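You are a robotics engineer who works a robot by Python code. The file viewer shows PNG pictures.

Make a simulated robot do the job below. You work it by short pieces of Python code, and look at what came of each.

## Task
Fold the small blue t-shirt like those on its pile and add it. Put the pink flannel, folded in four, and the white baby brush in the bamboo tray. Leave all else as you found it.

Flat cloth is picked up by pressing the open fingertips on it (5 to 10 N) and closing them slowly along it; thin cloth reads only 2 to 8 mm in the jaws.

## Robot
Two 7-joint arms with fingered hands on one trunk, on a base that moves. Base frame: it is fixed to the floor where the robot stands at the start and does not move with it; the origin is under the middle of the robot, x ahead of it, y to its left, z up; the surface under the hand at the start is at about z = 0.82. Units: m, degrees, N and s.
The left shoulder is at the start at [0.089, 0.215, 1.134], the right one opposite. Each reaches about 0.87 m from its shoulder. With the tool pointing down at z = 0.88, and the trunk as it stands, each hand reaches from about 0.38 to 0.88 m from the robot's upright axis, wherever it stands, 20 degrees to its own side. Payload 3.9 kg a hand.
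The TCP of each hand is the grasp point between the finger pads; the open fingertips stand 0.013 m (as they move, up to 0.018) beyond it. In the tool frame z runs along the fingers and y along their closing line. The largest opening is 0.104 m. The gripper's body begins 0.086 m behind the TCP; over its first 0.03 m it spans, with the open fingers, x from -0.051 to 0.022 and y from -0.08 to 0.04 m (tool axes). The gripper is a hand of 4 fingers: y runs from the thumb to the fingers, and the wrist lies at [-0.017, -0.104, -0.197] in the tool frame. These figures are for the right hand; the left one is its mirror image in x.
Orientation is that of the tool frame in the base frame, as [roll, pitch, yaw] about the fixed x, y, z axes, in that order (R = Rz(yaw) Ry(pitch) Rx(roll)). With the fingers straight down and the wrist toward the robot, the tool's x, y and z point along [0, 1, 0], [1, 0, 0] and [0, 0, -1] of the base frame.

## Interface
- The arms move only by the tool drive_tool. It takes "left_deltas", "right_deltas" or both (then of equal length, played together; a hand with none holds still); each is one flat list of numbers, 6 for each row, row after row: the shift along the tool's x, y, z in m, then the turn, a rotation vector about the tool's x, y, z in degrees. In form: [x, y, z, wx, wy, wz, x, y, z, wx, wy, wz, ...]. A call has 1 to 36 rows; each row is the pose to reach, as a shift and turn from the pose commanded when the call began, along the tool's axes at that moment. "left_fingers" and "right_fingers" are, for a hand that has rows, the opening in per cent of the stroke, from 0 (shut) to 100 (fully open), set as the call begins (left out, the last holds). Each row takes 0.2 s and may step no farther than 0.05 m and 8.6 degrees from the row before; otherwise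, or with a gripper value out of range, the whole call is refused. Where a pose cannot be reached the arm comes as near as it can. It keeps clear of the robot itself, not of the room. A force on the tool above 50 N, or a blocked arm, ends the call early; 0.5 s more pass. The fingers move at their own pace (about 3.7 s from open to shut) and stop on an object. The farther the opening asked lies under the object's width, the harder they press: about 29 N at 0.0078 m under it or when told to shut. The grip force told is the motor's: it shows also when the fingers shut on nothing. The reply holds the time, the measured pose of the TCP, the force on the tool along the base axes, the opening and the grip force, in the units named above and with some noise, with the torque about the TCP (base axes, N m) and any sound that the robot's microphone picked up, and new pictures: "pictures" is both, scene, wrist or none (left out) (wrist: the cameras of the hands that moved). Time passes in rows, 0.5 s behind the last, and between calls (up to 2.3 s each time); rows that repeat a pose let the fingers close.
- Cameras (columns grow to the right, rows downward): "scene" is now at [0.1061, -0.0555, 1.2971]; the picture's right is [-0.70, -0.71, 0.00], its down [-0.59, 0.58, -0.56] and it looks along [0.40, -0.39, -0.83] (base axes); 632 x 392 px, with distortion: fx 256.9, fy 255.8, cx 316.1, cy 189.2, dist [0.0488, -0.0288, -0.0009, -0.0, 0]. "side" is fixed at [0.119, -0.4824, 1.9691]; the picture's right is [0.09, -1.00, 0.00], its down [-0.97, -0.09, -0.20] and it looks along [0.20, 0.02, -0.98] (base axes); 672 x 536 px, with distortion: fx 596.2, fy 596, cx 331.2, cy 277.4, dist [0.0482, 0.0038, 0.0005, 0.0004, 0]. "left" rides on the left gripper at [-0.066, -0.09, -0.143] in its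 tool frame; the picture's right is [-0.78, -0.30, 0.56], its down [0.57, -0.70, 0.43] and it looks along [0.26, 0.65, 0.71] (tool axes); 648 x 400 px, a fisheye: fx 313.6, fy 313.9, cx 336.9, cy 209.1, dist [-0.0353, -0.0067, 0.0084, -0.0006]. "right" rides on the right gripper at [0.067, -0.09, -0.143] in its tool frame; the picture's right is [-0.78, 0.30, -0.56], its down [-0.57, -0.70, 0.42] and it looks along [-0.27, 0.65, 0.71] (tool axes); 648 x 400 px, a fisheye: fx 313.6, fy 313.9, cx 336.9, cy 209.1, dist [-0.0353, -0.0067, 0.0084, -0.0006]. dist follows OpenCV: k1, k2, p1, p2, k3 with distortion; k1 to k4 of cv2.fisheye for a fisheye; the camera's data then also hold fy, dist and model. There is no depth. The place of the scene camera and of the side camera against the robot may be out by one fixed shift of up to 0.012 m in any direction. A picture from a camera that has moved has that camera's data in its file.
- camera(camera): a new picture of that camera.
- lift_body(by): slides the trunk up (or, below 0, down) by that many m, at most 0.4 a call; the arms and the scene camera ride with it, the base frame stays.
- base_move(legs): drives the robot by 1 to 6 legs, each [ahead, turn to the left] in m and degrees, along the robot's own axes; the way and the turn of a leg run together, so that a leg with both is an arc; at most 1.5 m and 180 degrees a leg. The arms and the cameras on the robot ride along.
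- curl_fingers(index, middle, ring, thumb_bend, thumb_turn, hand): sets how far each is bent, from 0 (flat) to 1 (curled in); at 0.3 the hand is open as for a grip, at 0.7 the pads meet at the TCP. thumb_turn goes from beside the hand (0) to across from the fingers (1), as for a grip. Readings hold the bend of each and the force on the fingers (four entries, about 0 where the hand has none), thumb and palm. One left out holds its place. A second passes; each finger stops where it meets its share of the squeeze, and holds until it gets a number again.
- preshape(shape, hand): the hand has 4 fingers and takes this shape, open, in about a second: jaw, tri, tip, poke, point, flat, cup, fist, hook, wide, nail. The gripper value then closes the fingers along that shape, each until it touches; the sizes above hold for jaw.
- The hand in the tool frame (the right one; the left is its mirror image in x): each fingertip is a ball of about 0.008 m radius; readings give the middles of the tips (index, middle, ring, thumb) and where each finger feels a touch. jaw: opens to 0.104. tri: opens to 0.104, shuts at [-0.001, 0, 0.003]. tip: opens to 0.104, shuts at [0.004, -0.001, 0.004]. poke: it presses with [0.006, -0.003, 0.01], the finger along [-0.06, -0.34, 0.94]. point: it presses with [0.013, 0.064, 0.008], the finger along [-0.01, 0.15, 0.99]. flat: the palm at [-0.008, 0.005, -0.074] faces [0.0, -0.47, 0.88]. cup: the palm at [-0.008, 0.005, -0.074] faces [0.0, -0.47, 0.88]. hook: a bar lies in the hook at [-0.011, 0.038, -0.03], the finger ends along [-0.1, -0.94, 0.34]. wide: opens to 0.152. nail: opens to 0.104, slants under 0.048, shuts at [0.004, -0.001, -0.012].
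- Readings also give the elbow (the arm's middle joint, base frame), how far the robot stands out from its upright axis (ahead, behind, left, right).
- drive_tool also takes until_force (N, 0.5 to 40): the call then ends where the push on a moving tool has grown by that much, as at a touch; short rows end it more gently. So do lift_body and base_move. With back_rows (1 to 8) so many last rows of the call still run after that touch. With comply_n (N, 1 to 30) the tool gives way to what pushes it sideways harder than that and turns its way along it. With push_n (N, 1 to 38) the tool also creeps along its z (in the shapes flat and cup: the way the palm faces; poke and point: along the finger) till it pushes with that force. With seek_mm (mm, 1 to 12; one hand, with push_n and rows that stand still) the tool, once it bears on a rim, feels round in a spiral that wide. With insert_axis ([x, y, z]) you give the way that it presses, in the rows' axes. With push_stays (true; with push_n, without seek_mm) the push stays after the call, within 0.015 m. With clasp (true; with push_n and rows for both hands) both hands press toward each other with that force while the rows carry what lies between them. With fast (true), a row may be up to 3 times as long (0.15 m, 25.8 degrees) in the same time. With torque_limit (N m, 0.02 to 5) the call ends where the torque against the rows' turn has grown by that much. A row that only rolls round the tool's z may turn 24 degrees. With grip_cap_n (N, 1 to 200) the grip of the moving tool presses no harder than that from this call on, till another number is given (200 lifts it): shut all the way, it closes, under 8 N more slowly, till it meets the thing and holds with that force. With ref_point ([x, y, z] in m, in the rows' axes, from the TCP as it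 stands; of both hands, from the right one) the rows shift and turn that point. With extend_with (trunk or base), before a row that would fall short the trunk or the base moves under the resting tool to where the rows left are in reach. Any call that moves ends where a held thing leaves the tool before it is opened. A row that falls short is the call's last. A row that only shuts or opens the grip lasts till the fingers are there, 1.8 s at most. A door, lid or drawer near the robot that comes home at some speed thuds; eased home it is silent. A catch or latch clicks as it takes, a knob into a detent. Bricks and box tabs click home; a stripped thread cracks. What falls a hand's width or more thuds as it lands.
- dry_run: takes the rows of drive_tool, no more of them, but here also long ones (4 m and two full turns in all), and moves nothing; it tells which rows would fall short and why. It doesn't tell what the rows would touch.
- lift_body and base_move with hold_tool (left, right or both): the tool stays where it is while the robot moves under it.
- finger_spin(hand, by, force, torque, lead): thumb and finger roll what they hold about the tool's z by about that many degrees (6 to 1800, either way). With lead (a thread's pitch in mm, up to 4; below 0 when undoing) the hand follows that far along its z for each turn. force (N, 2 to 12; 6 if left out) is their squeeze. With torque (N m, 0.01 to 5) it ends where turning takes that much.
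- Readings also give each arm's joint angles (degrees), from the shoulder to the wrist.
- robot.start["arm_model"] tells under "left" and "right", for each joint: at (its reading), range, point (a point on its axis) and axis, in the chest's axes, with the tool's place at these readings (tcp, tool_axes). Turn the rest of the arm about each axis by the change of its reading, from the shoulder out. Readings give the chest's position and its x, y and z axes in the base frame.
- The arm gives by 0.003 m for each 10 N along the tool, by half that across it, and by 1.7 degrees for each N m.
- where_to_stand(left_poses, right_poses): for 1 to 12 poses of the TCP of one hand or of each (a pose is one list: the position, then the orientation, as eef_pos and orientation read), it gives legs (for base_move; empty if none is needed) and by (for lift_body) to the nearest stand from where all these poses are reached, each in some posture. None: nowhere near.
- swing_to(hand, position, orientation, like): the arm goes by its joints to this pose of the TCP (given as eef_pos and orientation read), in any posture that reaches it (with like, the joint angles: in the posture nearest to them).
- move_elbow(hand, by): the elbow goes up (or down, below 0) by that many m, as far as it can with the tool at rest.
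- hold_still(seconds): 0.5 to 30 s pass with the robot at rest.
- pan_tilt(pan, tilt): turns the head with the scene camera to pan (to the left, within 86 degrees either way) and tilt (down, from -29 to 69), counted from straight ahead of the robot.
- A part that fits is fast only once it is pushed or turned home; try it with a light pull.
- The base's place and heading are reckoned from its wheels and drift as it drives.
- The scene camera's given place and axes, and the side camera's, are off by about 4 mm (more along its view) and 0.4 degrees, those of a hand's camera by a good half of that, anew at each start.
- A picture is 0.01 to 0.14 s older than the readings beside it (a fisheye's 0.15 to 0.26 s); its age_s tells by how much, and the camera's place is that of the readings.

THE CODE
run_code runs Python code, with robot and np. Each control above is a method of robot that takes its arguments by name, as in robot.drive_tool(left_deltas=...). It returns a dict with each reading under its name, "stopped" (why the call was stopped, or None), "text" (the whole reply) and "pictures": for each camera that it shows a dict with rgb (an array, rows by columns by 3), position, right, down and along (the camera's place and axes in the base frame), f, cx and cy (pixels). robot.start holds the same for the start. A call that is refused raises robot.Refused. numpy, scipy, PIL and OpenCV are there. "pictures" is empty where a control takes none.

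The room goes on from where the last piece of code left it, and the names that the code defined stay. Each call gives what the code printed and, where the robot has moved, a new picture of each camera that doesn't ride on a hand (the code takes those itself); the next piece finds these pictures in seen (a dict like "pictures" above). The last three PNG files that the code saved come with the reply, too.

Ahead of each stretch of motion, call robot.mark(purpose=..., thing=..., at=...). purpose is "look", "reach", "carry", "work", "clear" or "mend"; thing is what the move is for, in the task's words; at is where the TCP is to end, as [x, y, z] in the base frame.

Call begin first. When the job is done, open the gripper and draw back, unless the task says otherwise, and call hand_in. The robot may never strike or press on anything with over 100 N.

Request:
begin()

```text
The code runs in /workdir/runs/start0.
time: 0.0
left_eef_pos: [0.5727, -0.1191, 1.1428]
left_orientation: [179.9, -0.1, 89.7]
left_wrist_force: [0.0, 0.0, 0.0]
left_moment: [0.0, 0.0, 0.0]
left_grip_width: 0.1037
left_grasp_force: 0.0
left_shape: jaw
left_bend: [0.3, 0.3, 0.3, 0.3, 0.98]
left_finger forces: [0.0, 0.0, 0.0, 0.0, 0.1, 0.1]
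left_fingertips: [[-0.0114, 0.0592, 0.0039], [0.0111, 0.0601, 0.0034], [0.0351, 0.0599, -0.0001], [-0.0005, -0.0594, 0.0015]]
left_joint angles: [112.0, 29.0, -66.6, 66.0, -104.1, 90.3, -120.1]
left_elbow: [0.352, 0.2101, 1.2579]
right_eef_pos: [0.4024, -0.4512, 0.9306]
right_orientation: [-179.7, -0.1, 90.2]
right_wrist_force: [0.0, 0.0, 0.0]
right_moment: [0.0, 0.0, 0.0]
right_grip_width: 0.1037
right_grasp_force: 0.1
right_shape: jaw
right_bend: [0.3, 0.3, 0.3, 0.3, 0.98]
right_finger forces: [0.0, 0.0, 0.1, 0.0, 0.0, 0.1]
right_fingertips: [[0.0116, 0.0596, 0.0025], [-0.0106, 0.0604, 0.0038], [-0.0346, 0.0592, -0.0002], [0.0001, -0.0601, 0.0009]]
right_joint angles: [-36.4, 62.6, 42.4, 136.3, 69.4, -72.3, 17.6]
right_elbow: [-0.0359, -0.4809, 1.0189]
trunk travel left (down, up): [-0.56, 0.38]
robot x, y, heading: [-0.0017, 0.0019, -0.0]
stands out: [0.65, 0.24, 0.29, 0.55]
chest position: [0.0002, -0.0003, 1.1074]
chest axes: [[1.0, 0.0, -0.0001], [0.0, 1.0, 0.0002], [0.0001, -0.0002, 1.0]]
head pan, tilt: [-44.6, 55.9]
at 0 s; pictures: scene, side
```

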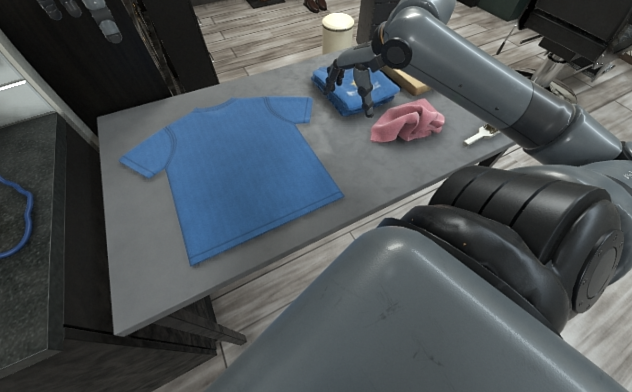

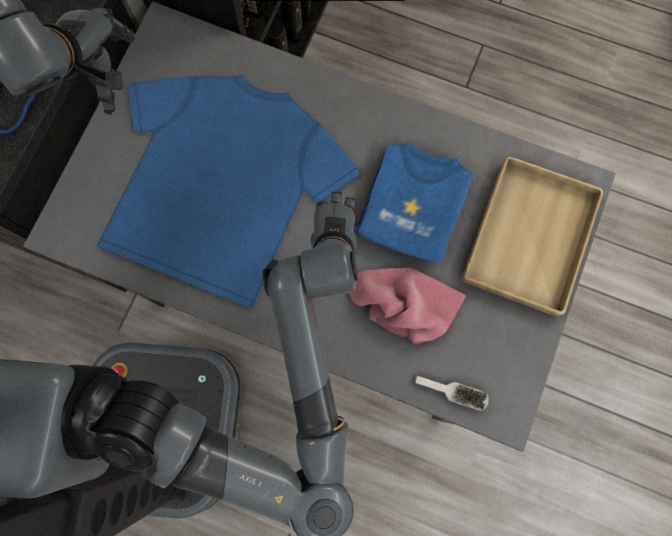

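```python
import cv2, json
from PIL import Image
print(robot.start.keys())
for k,v in robot.start.items():
    if k not in('pictures','text'): print(k, v)
for k,p in robot.start['pictures'].items():
    print(k,{a:b for a,b in p.items() if a!='rgb'})
def up(img,box,s,name):
    x0,y0,x1,y1=box
    im=cv2.resize(img[y0:y1,x0:x1],None,fx=s,fy=s,interpolation=cv2.INTER_CUBIC)
    Image.fromarray(im).save(name)
sd=robot.start['pictures']['side']['rgb']
up(sd,(340,120,620,440),4,'a.png')
up(sd,(60,40,380,330),4,'b.png')
up(robot.start['pictures']['scene']['rgb'],(280,0,530,170),5,'c.png')
```

```text
dict_keys(['stopped', 'text', 'time', 'left_eef_pos', 'left_orientation', 'left_wrist_force', 'left_moment', 'left_grip_width', 'left_grasp_force', 'left_shape', 'left_bend', 'left_finger forces', 'left_fingertips', 'left_joint angles', 'left_elbow', 'right_eef_pos', 'right_orientation', 'right_wrist_force', 'right_moment', 'right_grip_width', 'right_grasp_force', 'right_shape', 'right_bend', 'right_finger forces', 'right_fingertips', 'right_joint angles', 'right_elbow', 'trunk travel left (down, up)', 'robot x, y, heading', 'stands out', 'chest position', 'chest axes', 'head pan, tilt', 'pictures', 'arm_model'])
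stopped None
time 0.0
left_eef_pos [0.5727, -0.1191, 1.1428]
left_orientation [179.9, -0.1, 89.7]
left_wrist_force [0.0, 0.0, 0.0]
left_moment [0.0, 0.0, 0.0]
left_grip_width 0.1037
left_grasp_force 0.0
left_shape jaw
left_bend [0.3, 0.3, 0.3, 0.3, 0.98]
left_finger forces [0.0, 0.0, 0.0, 0.0, 0.1, 0.1]
left_fingertips [[-0.0114, 0.0592, 0.0039], [0.0111, 0.0601, 0.0034], [0.0351, 0.0599, -0.0001], [-0.0005, -0.0594, 0.0015]]
left_joint angles [112.0, 29.0, -66.6, 66.0, -104.1, 90.3, -120.1]
left_elbow [0.352, 0.2101, 1.2579]
right_eef_pos [0.4024, -0.4512, 0.9306]
right_orientation [-179.7, -0.1, 90.2]
right_wrist_force [0.0, 0.0, 0.0]
right_moment [0.0, 0.0, 0.0]
right_grip_width 0.1037
right_grasp_force 0.1
right_shape jaw
right_bend [0.3, 0.3, 0.3, 0.3, 0.98]
right_finger forces [0.0, 0.0, 0.1, 0.0, 0.0, 0.1]
right_fingertips [[0.0116, 0.0596, 0.0025], [-0.0106, 0.0604, 0.0038], [-0.0346, 0.0592, -0.0002], [0.0001, -0.0601, 0.0009]]
right_joint angles [-36.4, 62.6, 42.4, 136.3, 69.4, -72.3, 17.6]
right_elbow [-0.0359, -0.4809, 1.0189]
trunk travel left (down, up) [-0.56, 0.38]
robot x, y, heading [-0.0017, 0.0019, -0.0]
stands out [0.65, 0.24, 0.29, 0.55]
chest position [0.0002, -0.0003, 1.1074]
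chest axes [[1.0, 0.0, -0.0001], [0.0, 1.0, 0.0002], [0.0001, -0.0002, 1.0]]
head pan, tilt [-44.6, 55.9]
arm_model {'left': {'at': [111.99, 28.96, -66.61, 65.99, -104.13, 90.3, -120.14], 'range': [[-66.0, 170.0], [-23.0, 147.0], [-147.0, 147.0], [2.0, 144.0], [-164.0, 164.0], [-115.0, 115.0], [-172.0, 172.0]], 'point': [[0.0698, 0.1537, 0.0001], [0.0889, 0.2149, 0.027], [0.1676, 0.2224, 0.0626], [0.3521, 0.2105, 0.1503], [0.4193, 0.1303, 0.1931], [0.4676, -0.1014, 0.2321], [0.5008, -0.1015, 0.1882]], 'axis': [[0.0, -0.9554, -0.2954], [-0.3745, -0.2739, 0.8859], [-0.9077, -0.0866, -0.4105], [0.4188, -0.1289, -0.8989], [-0.3921, 0.8672, -0.307], [0.692, 0.498, 0.5227], [-0.604, 0.0029, 0.797]], 'slides': [False, False, False, False, False, False, False], 'tcp': [0.5725, -0.1186, 0.0358], 'tool_axes': [[0.0057, 1.0, 0.0006], [1.0, -0.0057, 0.0028], [0.0028, 0.0006, -1.0]]}, 'right': {'at': [-36.39, 62.64, 42.43, 136.28, 69.41, -72.34, 17.56], 'range': [[-66.0, 170.0], [-23.0, 147.0], [-147.0, 147.0], [2.0, 144.0], [-164.0, 164.0], [-115.0, 115.0], [-172.0, 172.0]], 'point': [[0.0698, -0.1533, 0.0001], [0.0577, -0.2217, 0.0039], [0.0216, -0.2952, -0.0246], [-0.0365, -0.4807, -0.0884], [0.073, -0.4766, -0.0604], [0.2986, -0.4681, 0.0204], [0.3315, -0.468, -0.0236]], 'axis': [[0.0, -0.9553, 0.2957], [-0.8051, 0.1754, 0.5666], [-0.4161, -0.8478, -0.3288], [-0.2313, -0.251, 0.9399], [0.9085, 0.2899, 0.301], [0.2444, -0.9528, 0.1798], [0.5985, 0.0024, -0.8011]], 'slides': [False, False, False, False, False, False, False], 'tcp': [0.4022, -0.4509, -0.1765], 'tool_axes': [[-0.0029, 1.0, 0.0008], [1.0, 0.0029, -0.0041], [-0.0041, 0.0008, -1.0]]}}
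scene {'position': array([ 0.1061, -0.0555,  1.2971]), 'right': array([-0.7027, -0.7115,  0.    ]), 'down': array([-0.5891,  0.5817, -0.5609]), 'along': array([ 0.3991, -0.3941, -0.8279]), 'f': 256.9, 'cx': 316.1, 'cy': 189.2, 'fy': 255.8, 'dist': array([ 0.0488, -0.0288, -0.0009, -0.    ,  0.    ]), 'model': 'radial', 'age_s': 0.126}
right {'position': array([ 0.3117, -0.3843,  1.0744]), 'right': array([ 0.3018, -0.7754,  0.5547]), 'down': array([-0.7015, -0.5746, -0.4215]), 'along': array([ 0.6456, -0.2619, -0.7173]), 'f': 313.6, 'cx': 336.9, 'cy': 209.1, 'fy': 313.9, 'dist': array([-0.0353, -0.0067,  0.0084, -0.0006]), 'model': 'fisheye', 'age_s': 0.176}
left {'position': array([ 0.4812, -0.1842,  1.2853]), 'right': array([-0.2992, -0.7738, -0.5584]), 'down': array([-0.6977,  0.5766, -0.4253]), 'along': array([ 0.651 ,  0.2623, -0.7123]), 'f': 313.6, 'cx': 336.9, 'cy': 209.1, 'fy': 313.9, 'dist': array([-0.0353, -0.0067,  0.0084, -0.0006]), 'model': 'fisheye', 'age_s': 0.245}
side {'position': array([ 0.119 , -0.4824,  1.9691]), 'right': array([ 0.0931, -0.9957,  0.    ]), 'down': array([-0.9749, -0.0912, -0.2032]), 'along': array([ 0.2023,  0.0189, -0.9791]), 'f': 596.2, 'cx': 331.2, 'cy': 277.4, 'fy': 596.0, 'dist': array([0.0482, 0.0038, 0.0005, 0.0004, 0.    ]), 'model': 'radial', 'age_s': 0.108}
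at 0 s; pictures: a.png, b.png, c.png
```

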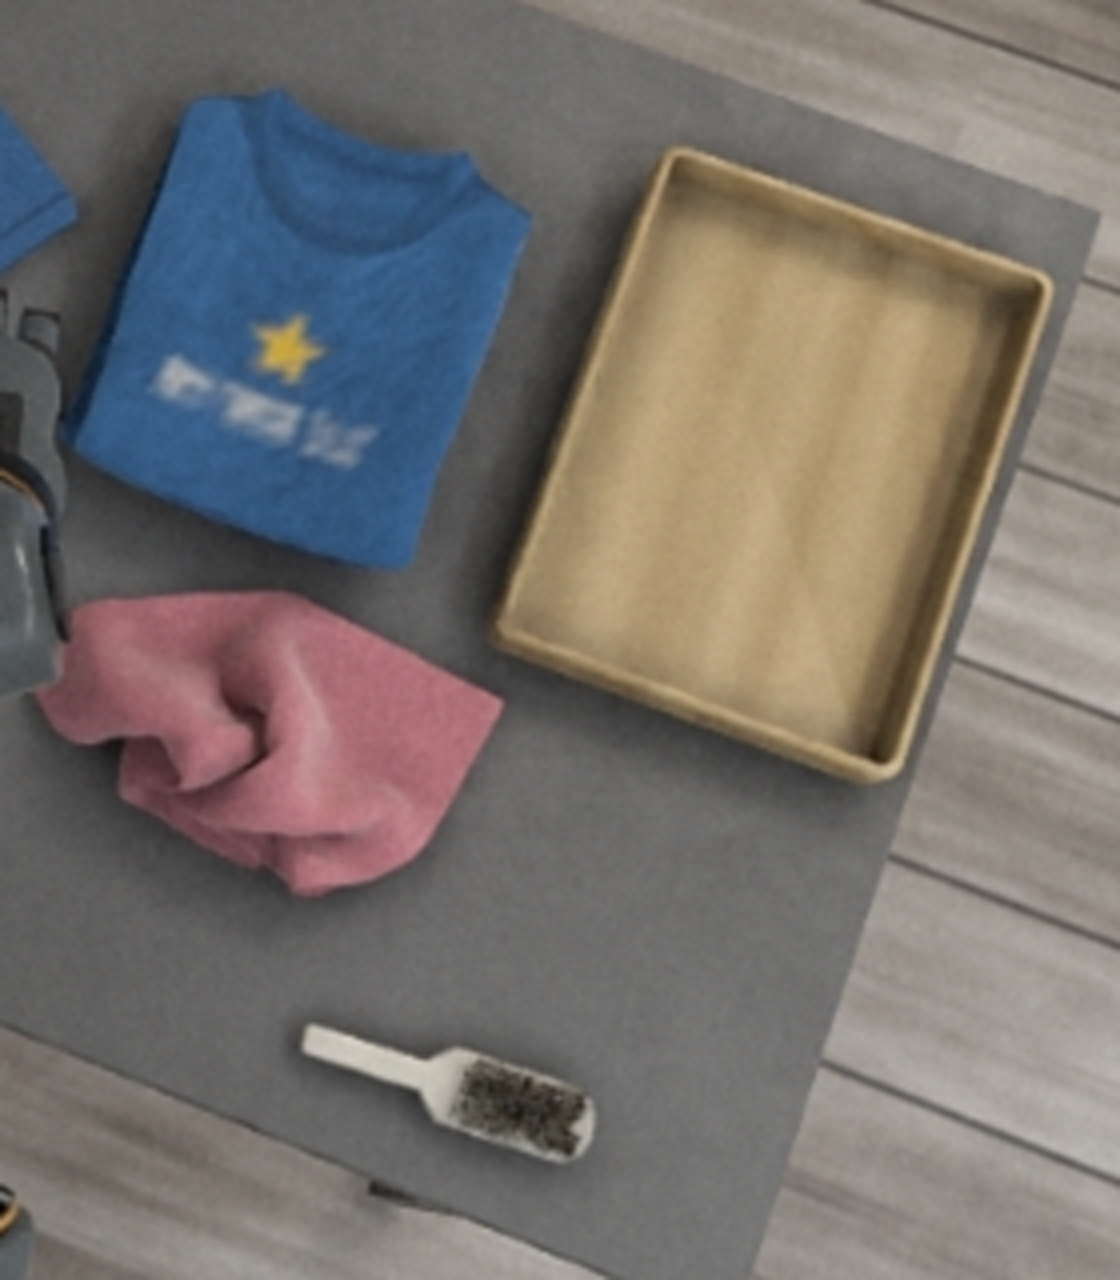

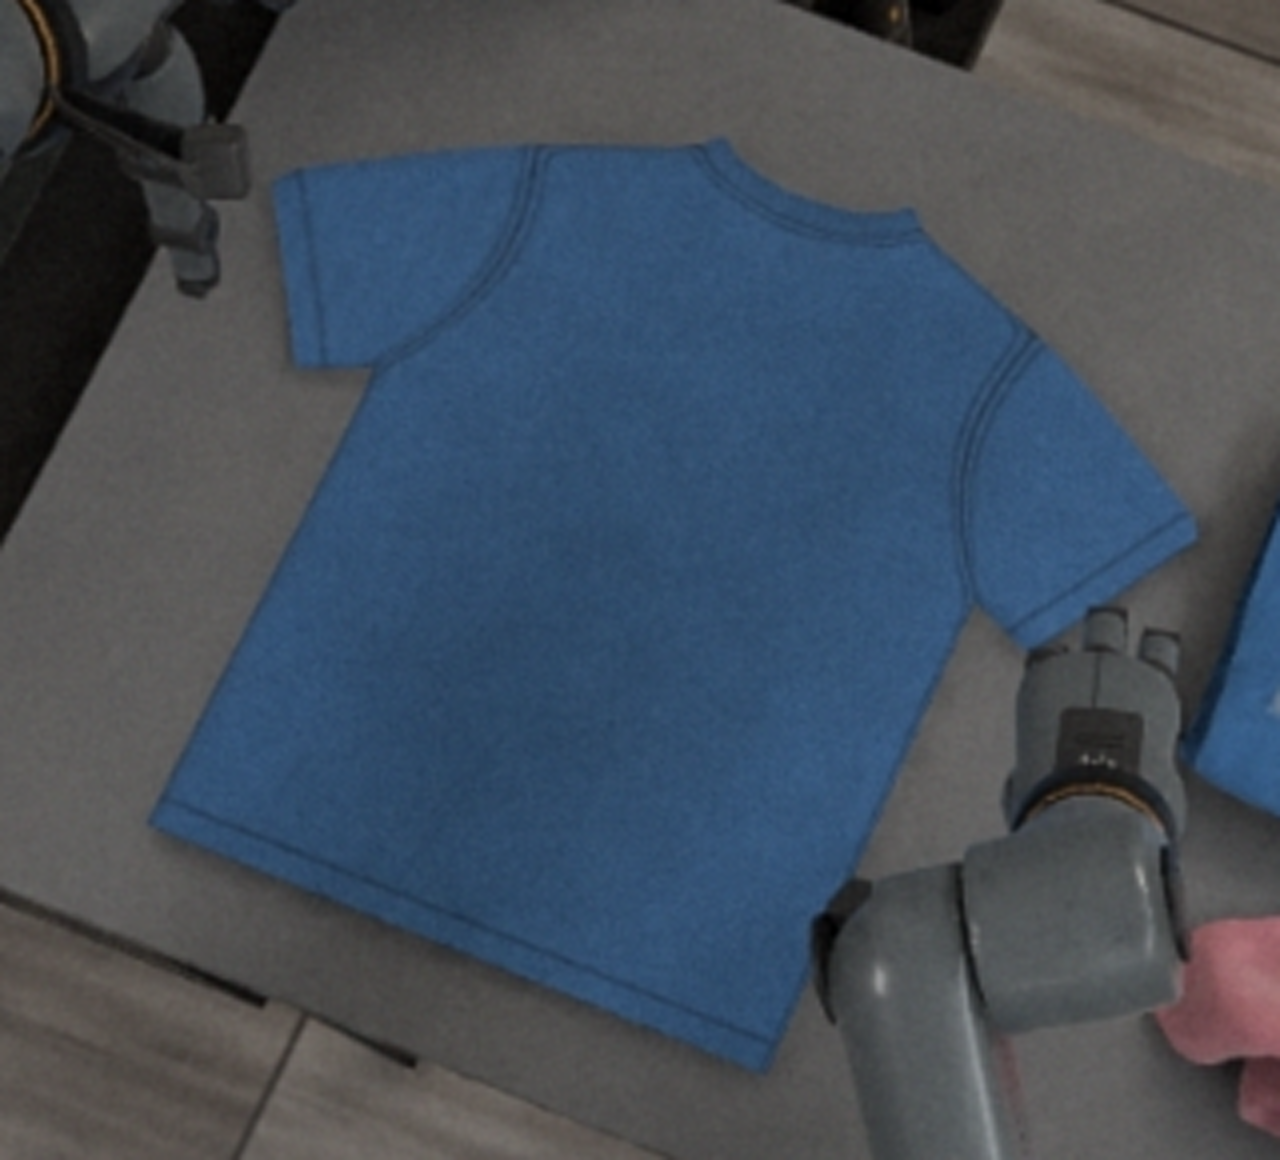

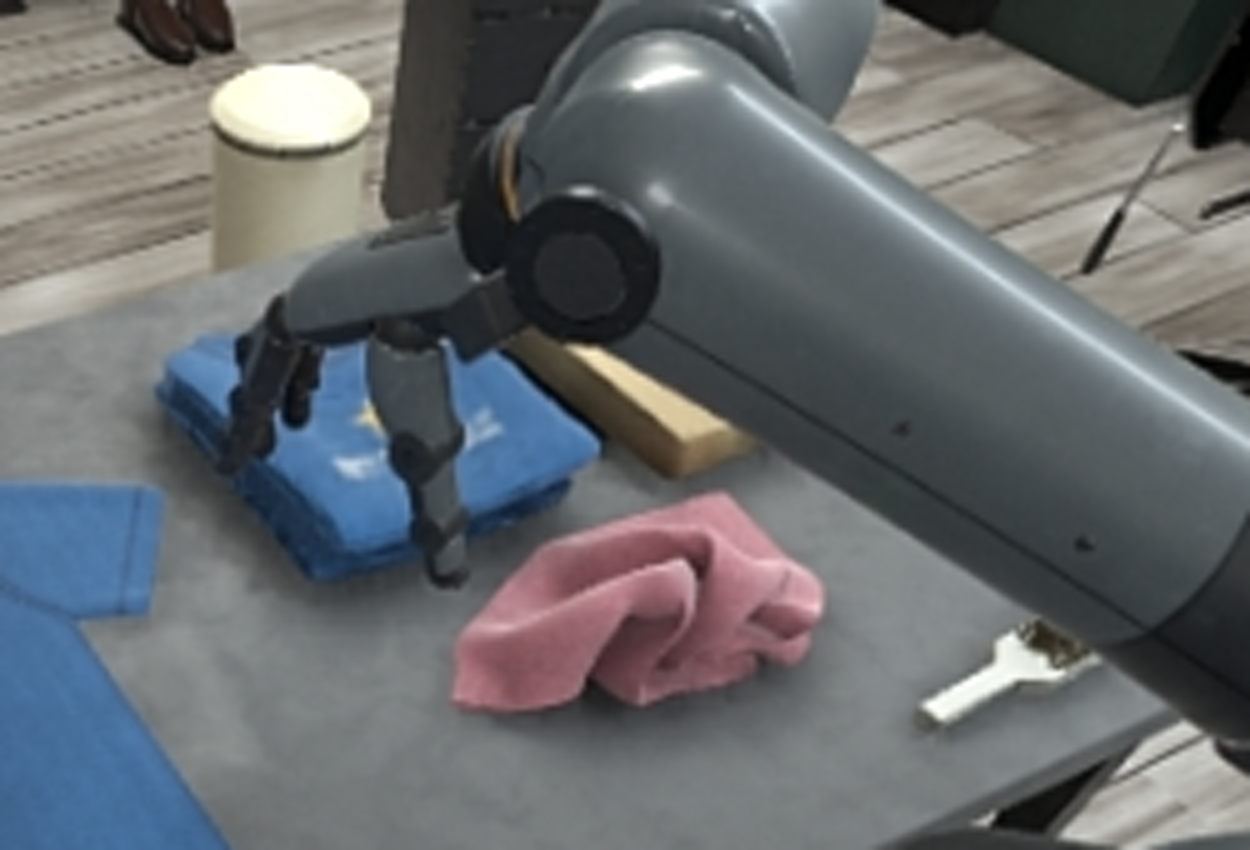

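```python
def Rcam(p): return np.array([p['right'],p['down'],p['along']])
def Kof(p): return np.array([[p['f'],0,p['cx']],[0,p['fy'],p['cy']],[0,0,1.]])
def orth(R):
    u,s,vt=np.linalg.svd(R); return u@vt
def proj(p,X):
    X=np.atleast_2d(np.array(X,float)); Xc=(X-p['position'])@orth(Rcam(p)).T
    d=np.array(p['dist'],float)
    if p['model']=='fisheye':
        r=np.hypot(Xc[:,0],Xc[:,1]); th=np.arctan2(r,Xc[:,2])
        td=th*(1+d[0]*th**2+d[1]*th**4+d[2]*th**6+d[3]*th**8)
        x=Xc[:,0]/np.maximum(r,1e-9)*td; y=Xc[:,1]/np.maximum(r,1e-9)*td
    else:
        z=np.maximum(Xc[:,2],1e-3)
        a=Xc[:,0]/z;b=Xc[:,1]/z;r2=a*a+b*b
        k=1+d[0]*r2+d[1]*r2**2+d[4]*r2**3
        x=a*k+2*d[2]*a*b+d[3]*(r2+2*a*a); y=b*k+d[2]*(r2+2*b*b)+2*d[3]*a*b
        x=np.where(r2>2.6,1e3,x)
    return np.stack([p['f']*x+p['cx'],p['fy']*y+p['cy']],1)
def ray(p,uv):
    uv=np.array(uv,float).reshape(-1,1,2)
    if p['model']=='fisheye': n=cv2.fisheye.undistortPoints(uv,Kof(p),np.array(p['dist'],float))
    else: n=cv2.undistortPoints(uv,Kof(p),np.array(p['dist'],float))
    n=n.reshape(-1,2); d=np.c_[n,np.ones(len(n))]@orth(Rcam(p))
    return d/np.linalg.norm(d,axis=1,keepdims=True)
def hit(p,uv,z=0.82):
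    d=ray(p,uv); t=(z-p['position'][2])/d[:,2]
    return p['position']+d*t[:,None]
def tri(obs):
    A=np.zeros((3,3));b=np.zeros(3);L=[]
    for p,uv in obs:
        d=ray(p,uv)[0];M=np.eye(3)-np.outer(d,d);A+=M;b+=M@p['position'];L.append((M,p['position']))
    X=np.linalg.solve(A,b)
    return X,[round(float(np.linalg.norm(M@(X-o))),4) for M,o in L]
np.set_printoptions(precision=4,suppress=True,linewidth=160)
S=robot.start['pictures']
for k in('left','right'): up(S[k]['rgb'],(0,0,648,400),2,k+'.png')
print('table',hit(S['side'],[(153,2),(614,173),(525,450),(24,247)]))
pts={'hemL':((97.5,246),(191,267)),'hemR':((251.5,308),(343.5,197)),'slL_top':((128,85),(119,161)),'slL_bot':((133.5,132),(149,178)),'slR_top':((359.5,174),(312.5,98.5)),'slR_bot':((316.5,203),(310,122.5)),'tabNL':((24,247),(114,334)),'tabFL':((153,2),(97,116))}
for k,(a,b) in pts.items(): print(k,tri([(S['side'],a),(S['scene'],b)]),hit(S['side'],a),hit(S['scene'],b))
```

```text
table [[ 0.9218 -0.0234  0.82  ]
 [ 0.6238 -1.0079  0.82  ]
 [ 0.0667 -0.8454  0.82  ]
 [ 0.3611  0.1466  0.82  ]]
hemL (array([0.3758, 0.0046, 0.8193]), [0.0014, 0.0014]) [[0.3766 0.0055 0.82  ]] [[0.3742 0.0035 0.82  ]]
hemR (array([ 0.2807, -0.3115,  0.8183]), [0.001, 0.001]) [[ 0.2814 -0.3114  0.82  ]] [[ 0.279  -0.3108  0.82  ]]
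slL_top (array([ 0.7223, -0.0039,  0.8227]), [0.0032, 0.0032]) [[0.7256 0.0004 0.82  ]] [[ 0.7226 -0.0064  0.82  ]]
slL_bot (array([ 0.6177, -0.0323,  0.8286]), [0.0022, 0.0022]) [[ 0.6229 -0.0268  0.82  ]] [[ 0.6251 -0.0336  0.82  ]]
slR_top (array([ 0.5731, -0.4988,  0.8223]), [0.0024, 0.0024]) [[ 0.5763 -0.4976  0.82  ]] [[ 0.5726 -0.5014  0.82  ]]
slR_bot (array([ 0.501 , -0.4184,  0.8275]), [0.0032, 0.0032]) [[ 0.5065 -0.4163  0.82  ]] [[ 0.5038 -0.425   0.82  ]]
tabNL (array([0.3594, 0.1422, 0.8271]), [0.0005, 0.0005]) [[0.3611 0.1466 0.82  ]] [[0.363  0.1447 0.82  ]]
tabFL (array([ 0.9166, -0.0275,  0.8257]), [0.0019, 0.0019]) [[ 0.9218 -0.0234  0.82  ]] [[ 0.9242 -0.0288  0.82  ]]
at 0 s; pictures: left.png, right.png
```

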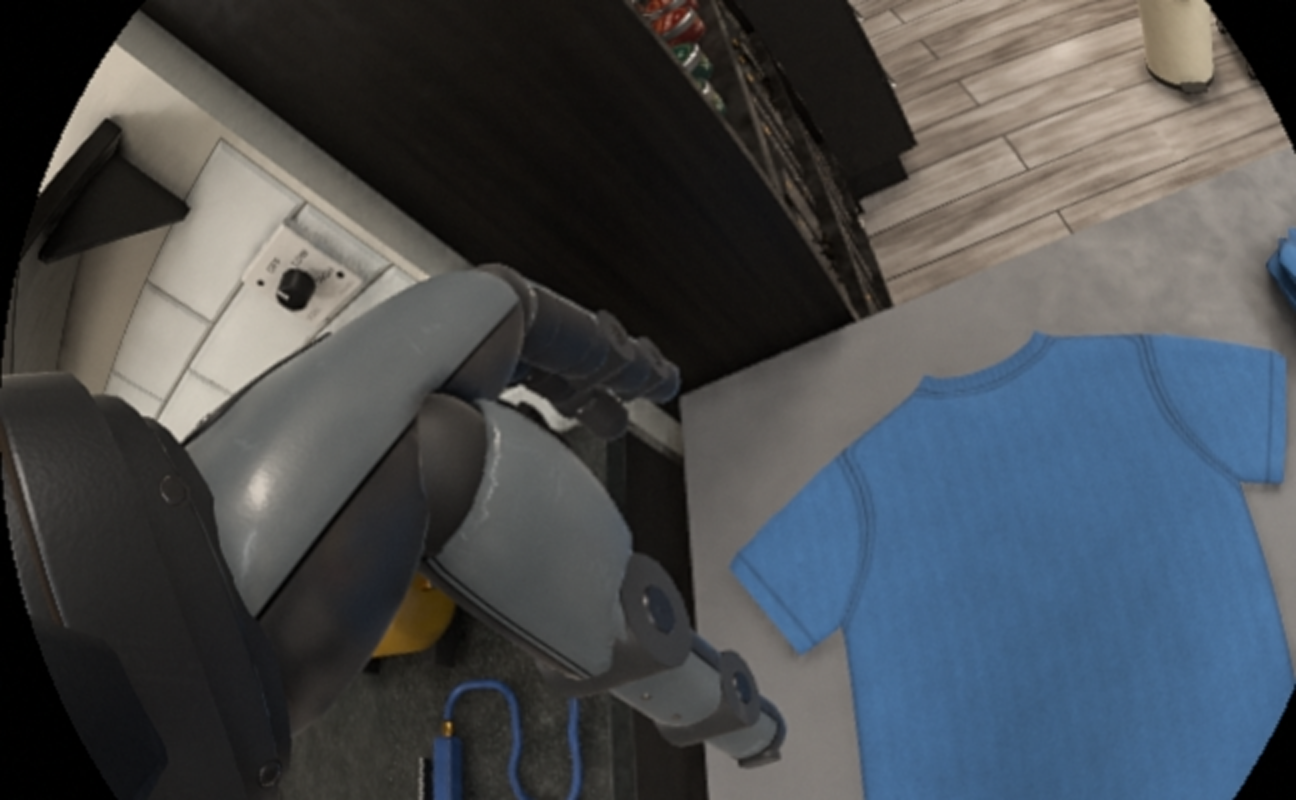

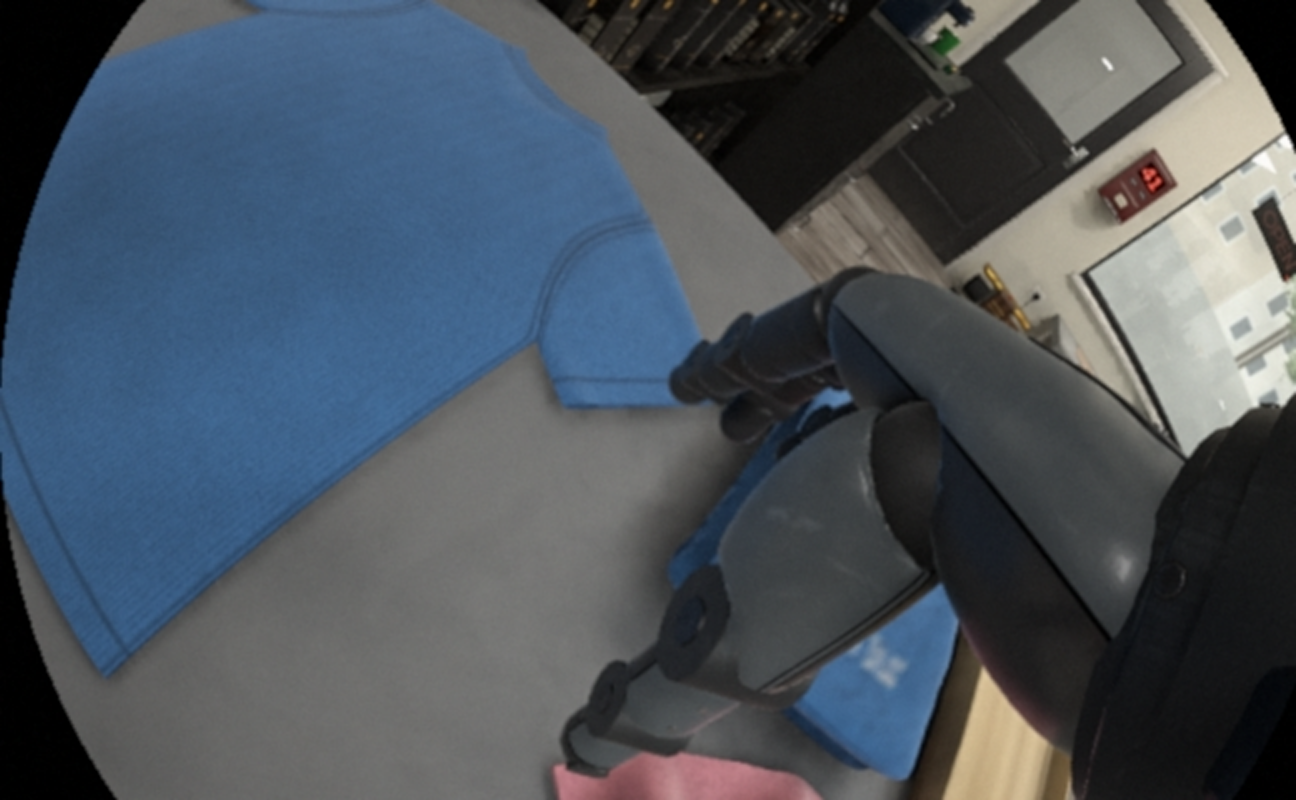

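```python
TH=np.radians(-16.7)
U=np.array([np.cos(TH),np.sin(TH),0]);V=np.array([-np.sin(TH),np.cos(TH),0]);Z=np.array([0,0,1.])
def W(u,v,z=0.82): return u*U+v*V+z*Z
def T(X): X=np.array(X,float); return np.stack([X@U,X@V,X[...,2]],-1)
def topmap(p,name,ur=(0.25,0.95),vr=(-0.85,0.3),z=0.82,s=1200,grid=0.05,img=None,marks=()):
    us=np.arange(ur[1],ur[0],-1/s);vs=np.arange(vr[1],vr[0],-1/s)
    vv,uu=np.meshgrid(vs,us)
    X=uu.reshape(-1,1)*U+vv.reshape(-1,1)*V+z*Z
    q=proj(p,X).astype(np.float32).reshape(len(us),len(vs),2)
    im=cv2.remap(p['rgb'] if img is None else img,q[...,0],q[...,1],cv2.INTER_CUBIC).copy()
    if grid:
        ov=im.copy()
        for u in np.arange(np.ceil(ur[0]/grid)*grid,ur[1],grid):
            y=int(round((ur[1]-u)*s));cv2.line(ov,(0,y),(im.shape[1],y),(255,255,0),1);cv2.putText(im,'%.2f'%u,(2,y-2),0,0.42,(255,255,0),1);cv2.putText(ov,'%.2f'%u,(2,y-2),0,0.42,(255,255,0),1)
        for v in np.arange(np.ceil(vr[0]/grid)*grid,vr[1],grid):
            x=int(round((vr[1]-v)*s));cv2.line(ov,(x,0),(x,im.shape[0]),(255,255,0),1);cv2.putText(im,'%.2f'%v,(x+2,12),0,0.42,(255,255,0),1);cv2.putText(ov,'%.2f'%v,(x+2,12),0,0.42,(255,255,0),1)
        im=cv2.addWeighted(ov,0.3,im,0.7,0)
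    for m in marks: cv2.circle(im,(int((vr[1]-m[1])*s),int((ur[1]-m[0])*s)),4,(255,0,0),1)
    if name: Image.fromarray(im).save(name)
    return im
def avg(cam,n=6):
    ps=[robot.camera(camera=cam)['pictures'][cam] for i in range(n)]
    p=dict(ps[-1]); p['rgb']=np.mean([q['rgb'].astype(float) for q in ps],0).round().astype(np.uint8); return p
sd0=avg('side'); sc0=avg('scene')
topmap(sd0,'a.png'); topmap(sc0,'b.png')
topmap(sd0,'c.png',ur=(0.5,0.9),vr=(-0.6,-0.25),z=0.86,s=3000,grid=0.02)
print(robot.camera(camera='side')['text'])
```

```text
taken
at 0 s; pictures: a.png, b.png, c.png
```

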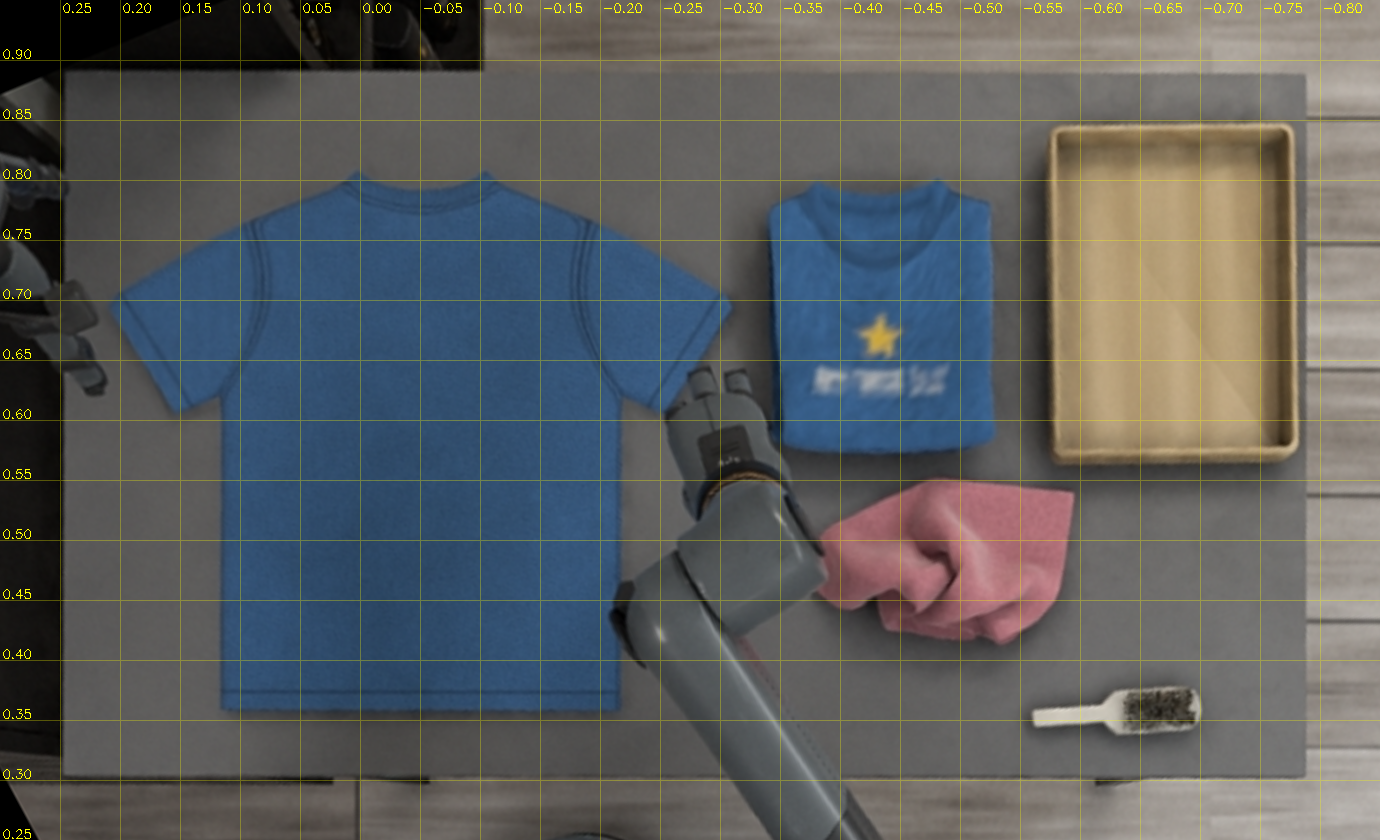

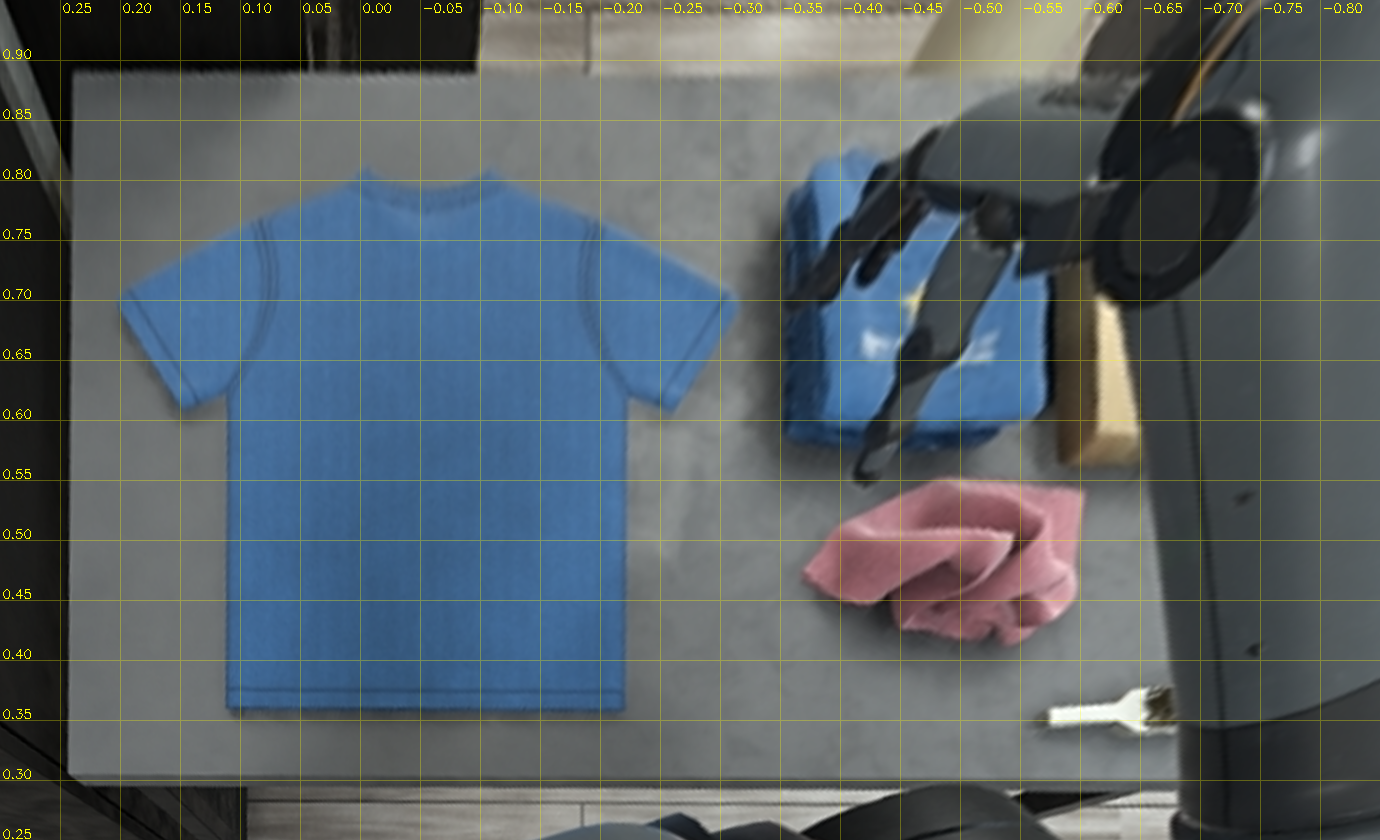

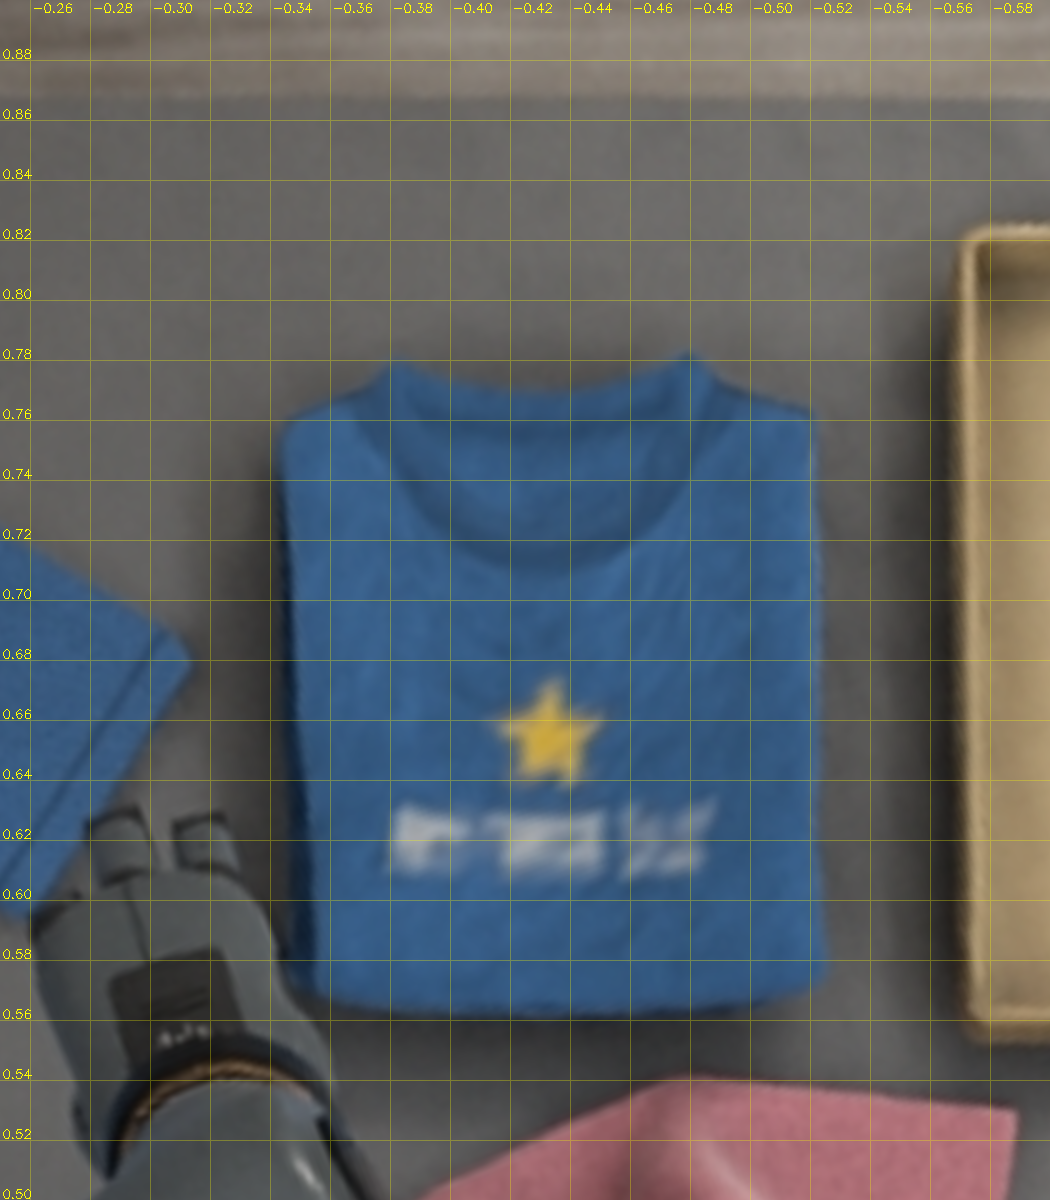

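```python
def gam(img,g=0.5): return (255*(img/255.)**g).astype(np.uint8)
up(gam(sd0['rgb']),(0,0,672,536),2,'a.png')
up(gam(sc0['rgb']),(0,0,632,392),2,'b.png')
up(gam(sc0['rgb'],0.7),(300,50,460,150),9,'c.png')
for k in S: print(k,T(S[k]['position']))
print(robot.dry_run.__doc__)
print([m for m in dir(robot) if not m.startswith('_')])
```

```text
scene [ 0.1176 -0.0227  1.2971]
right [ 0.409  -0.2785  1.0744]
left [ 0.5138 -0.0382  1.2853]
side [ 0.2526 -0.4279  1.9691]
None
['Refused', 'start']
at 0 s; pictures: a.png, b.png, c.png
```

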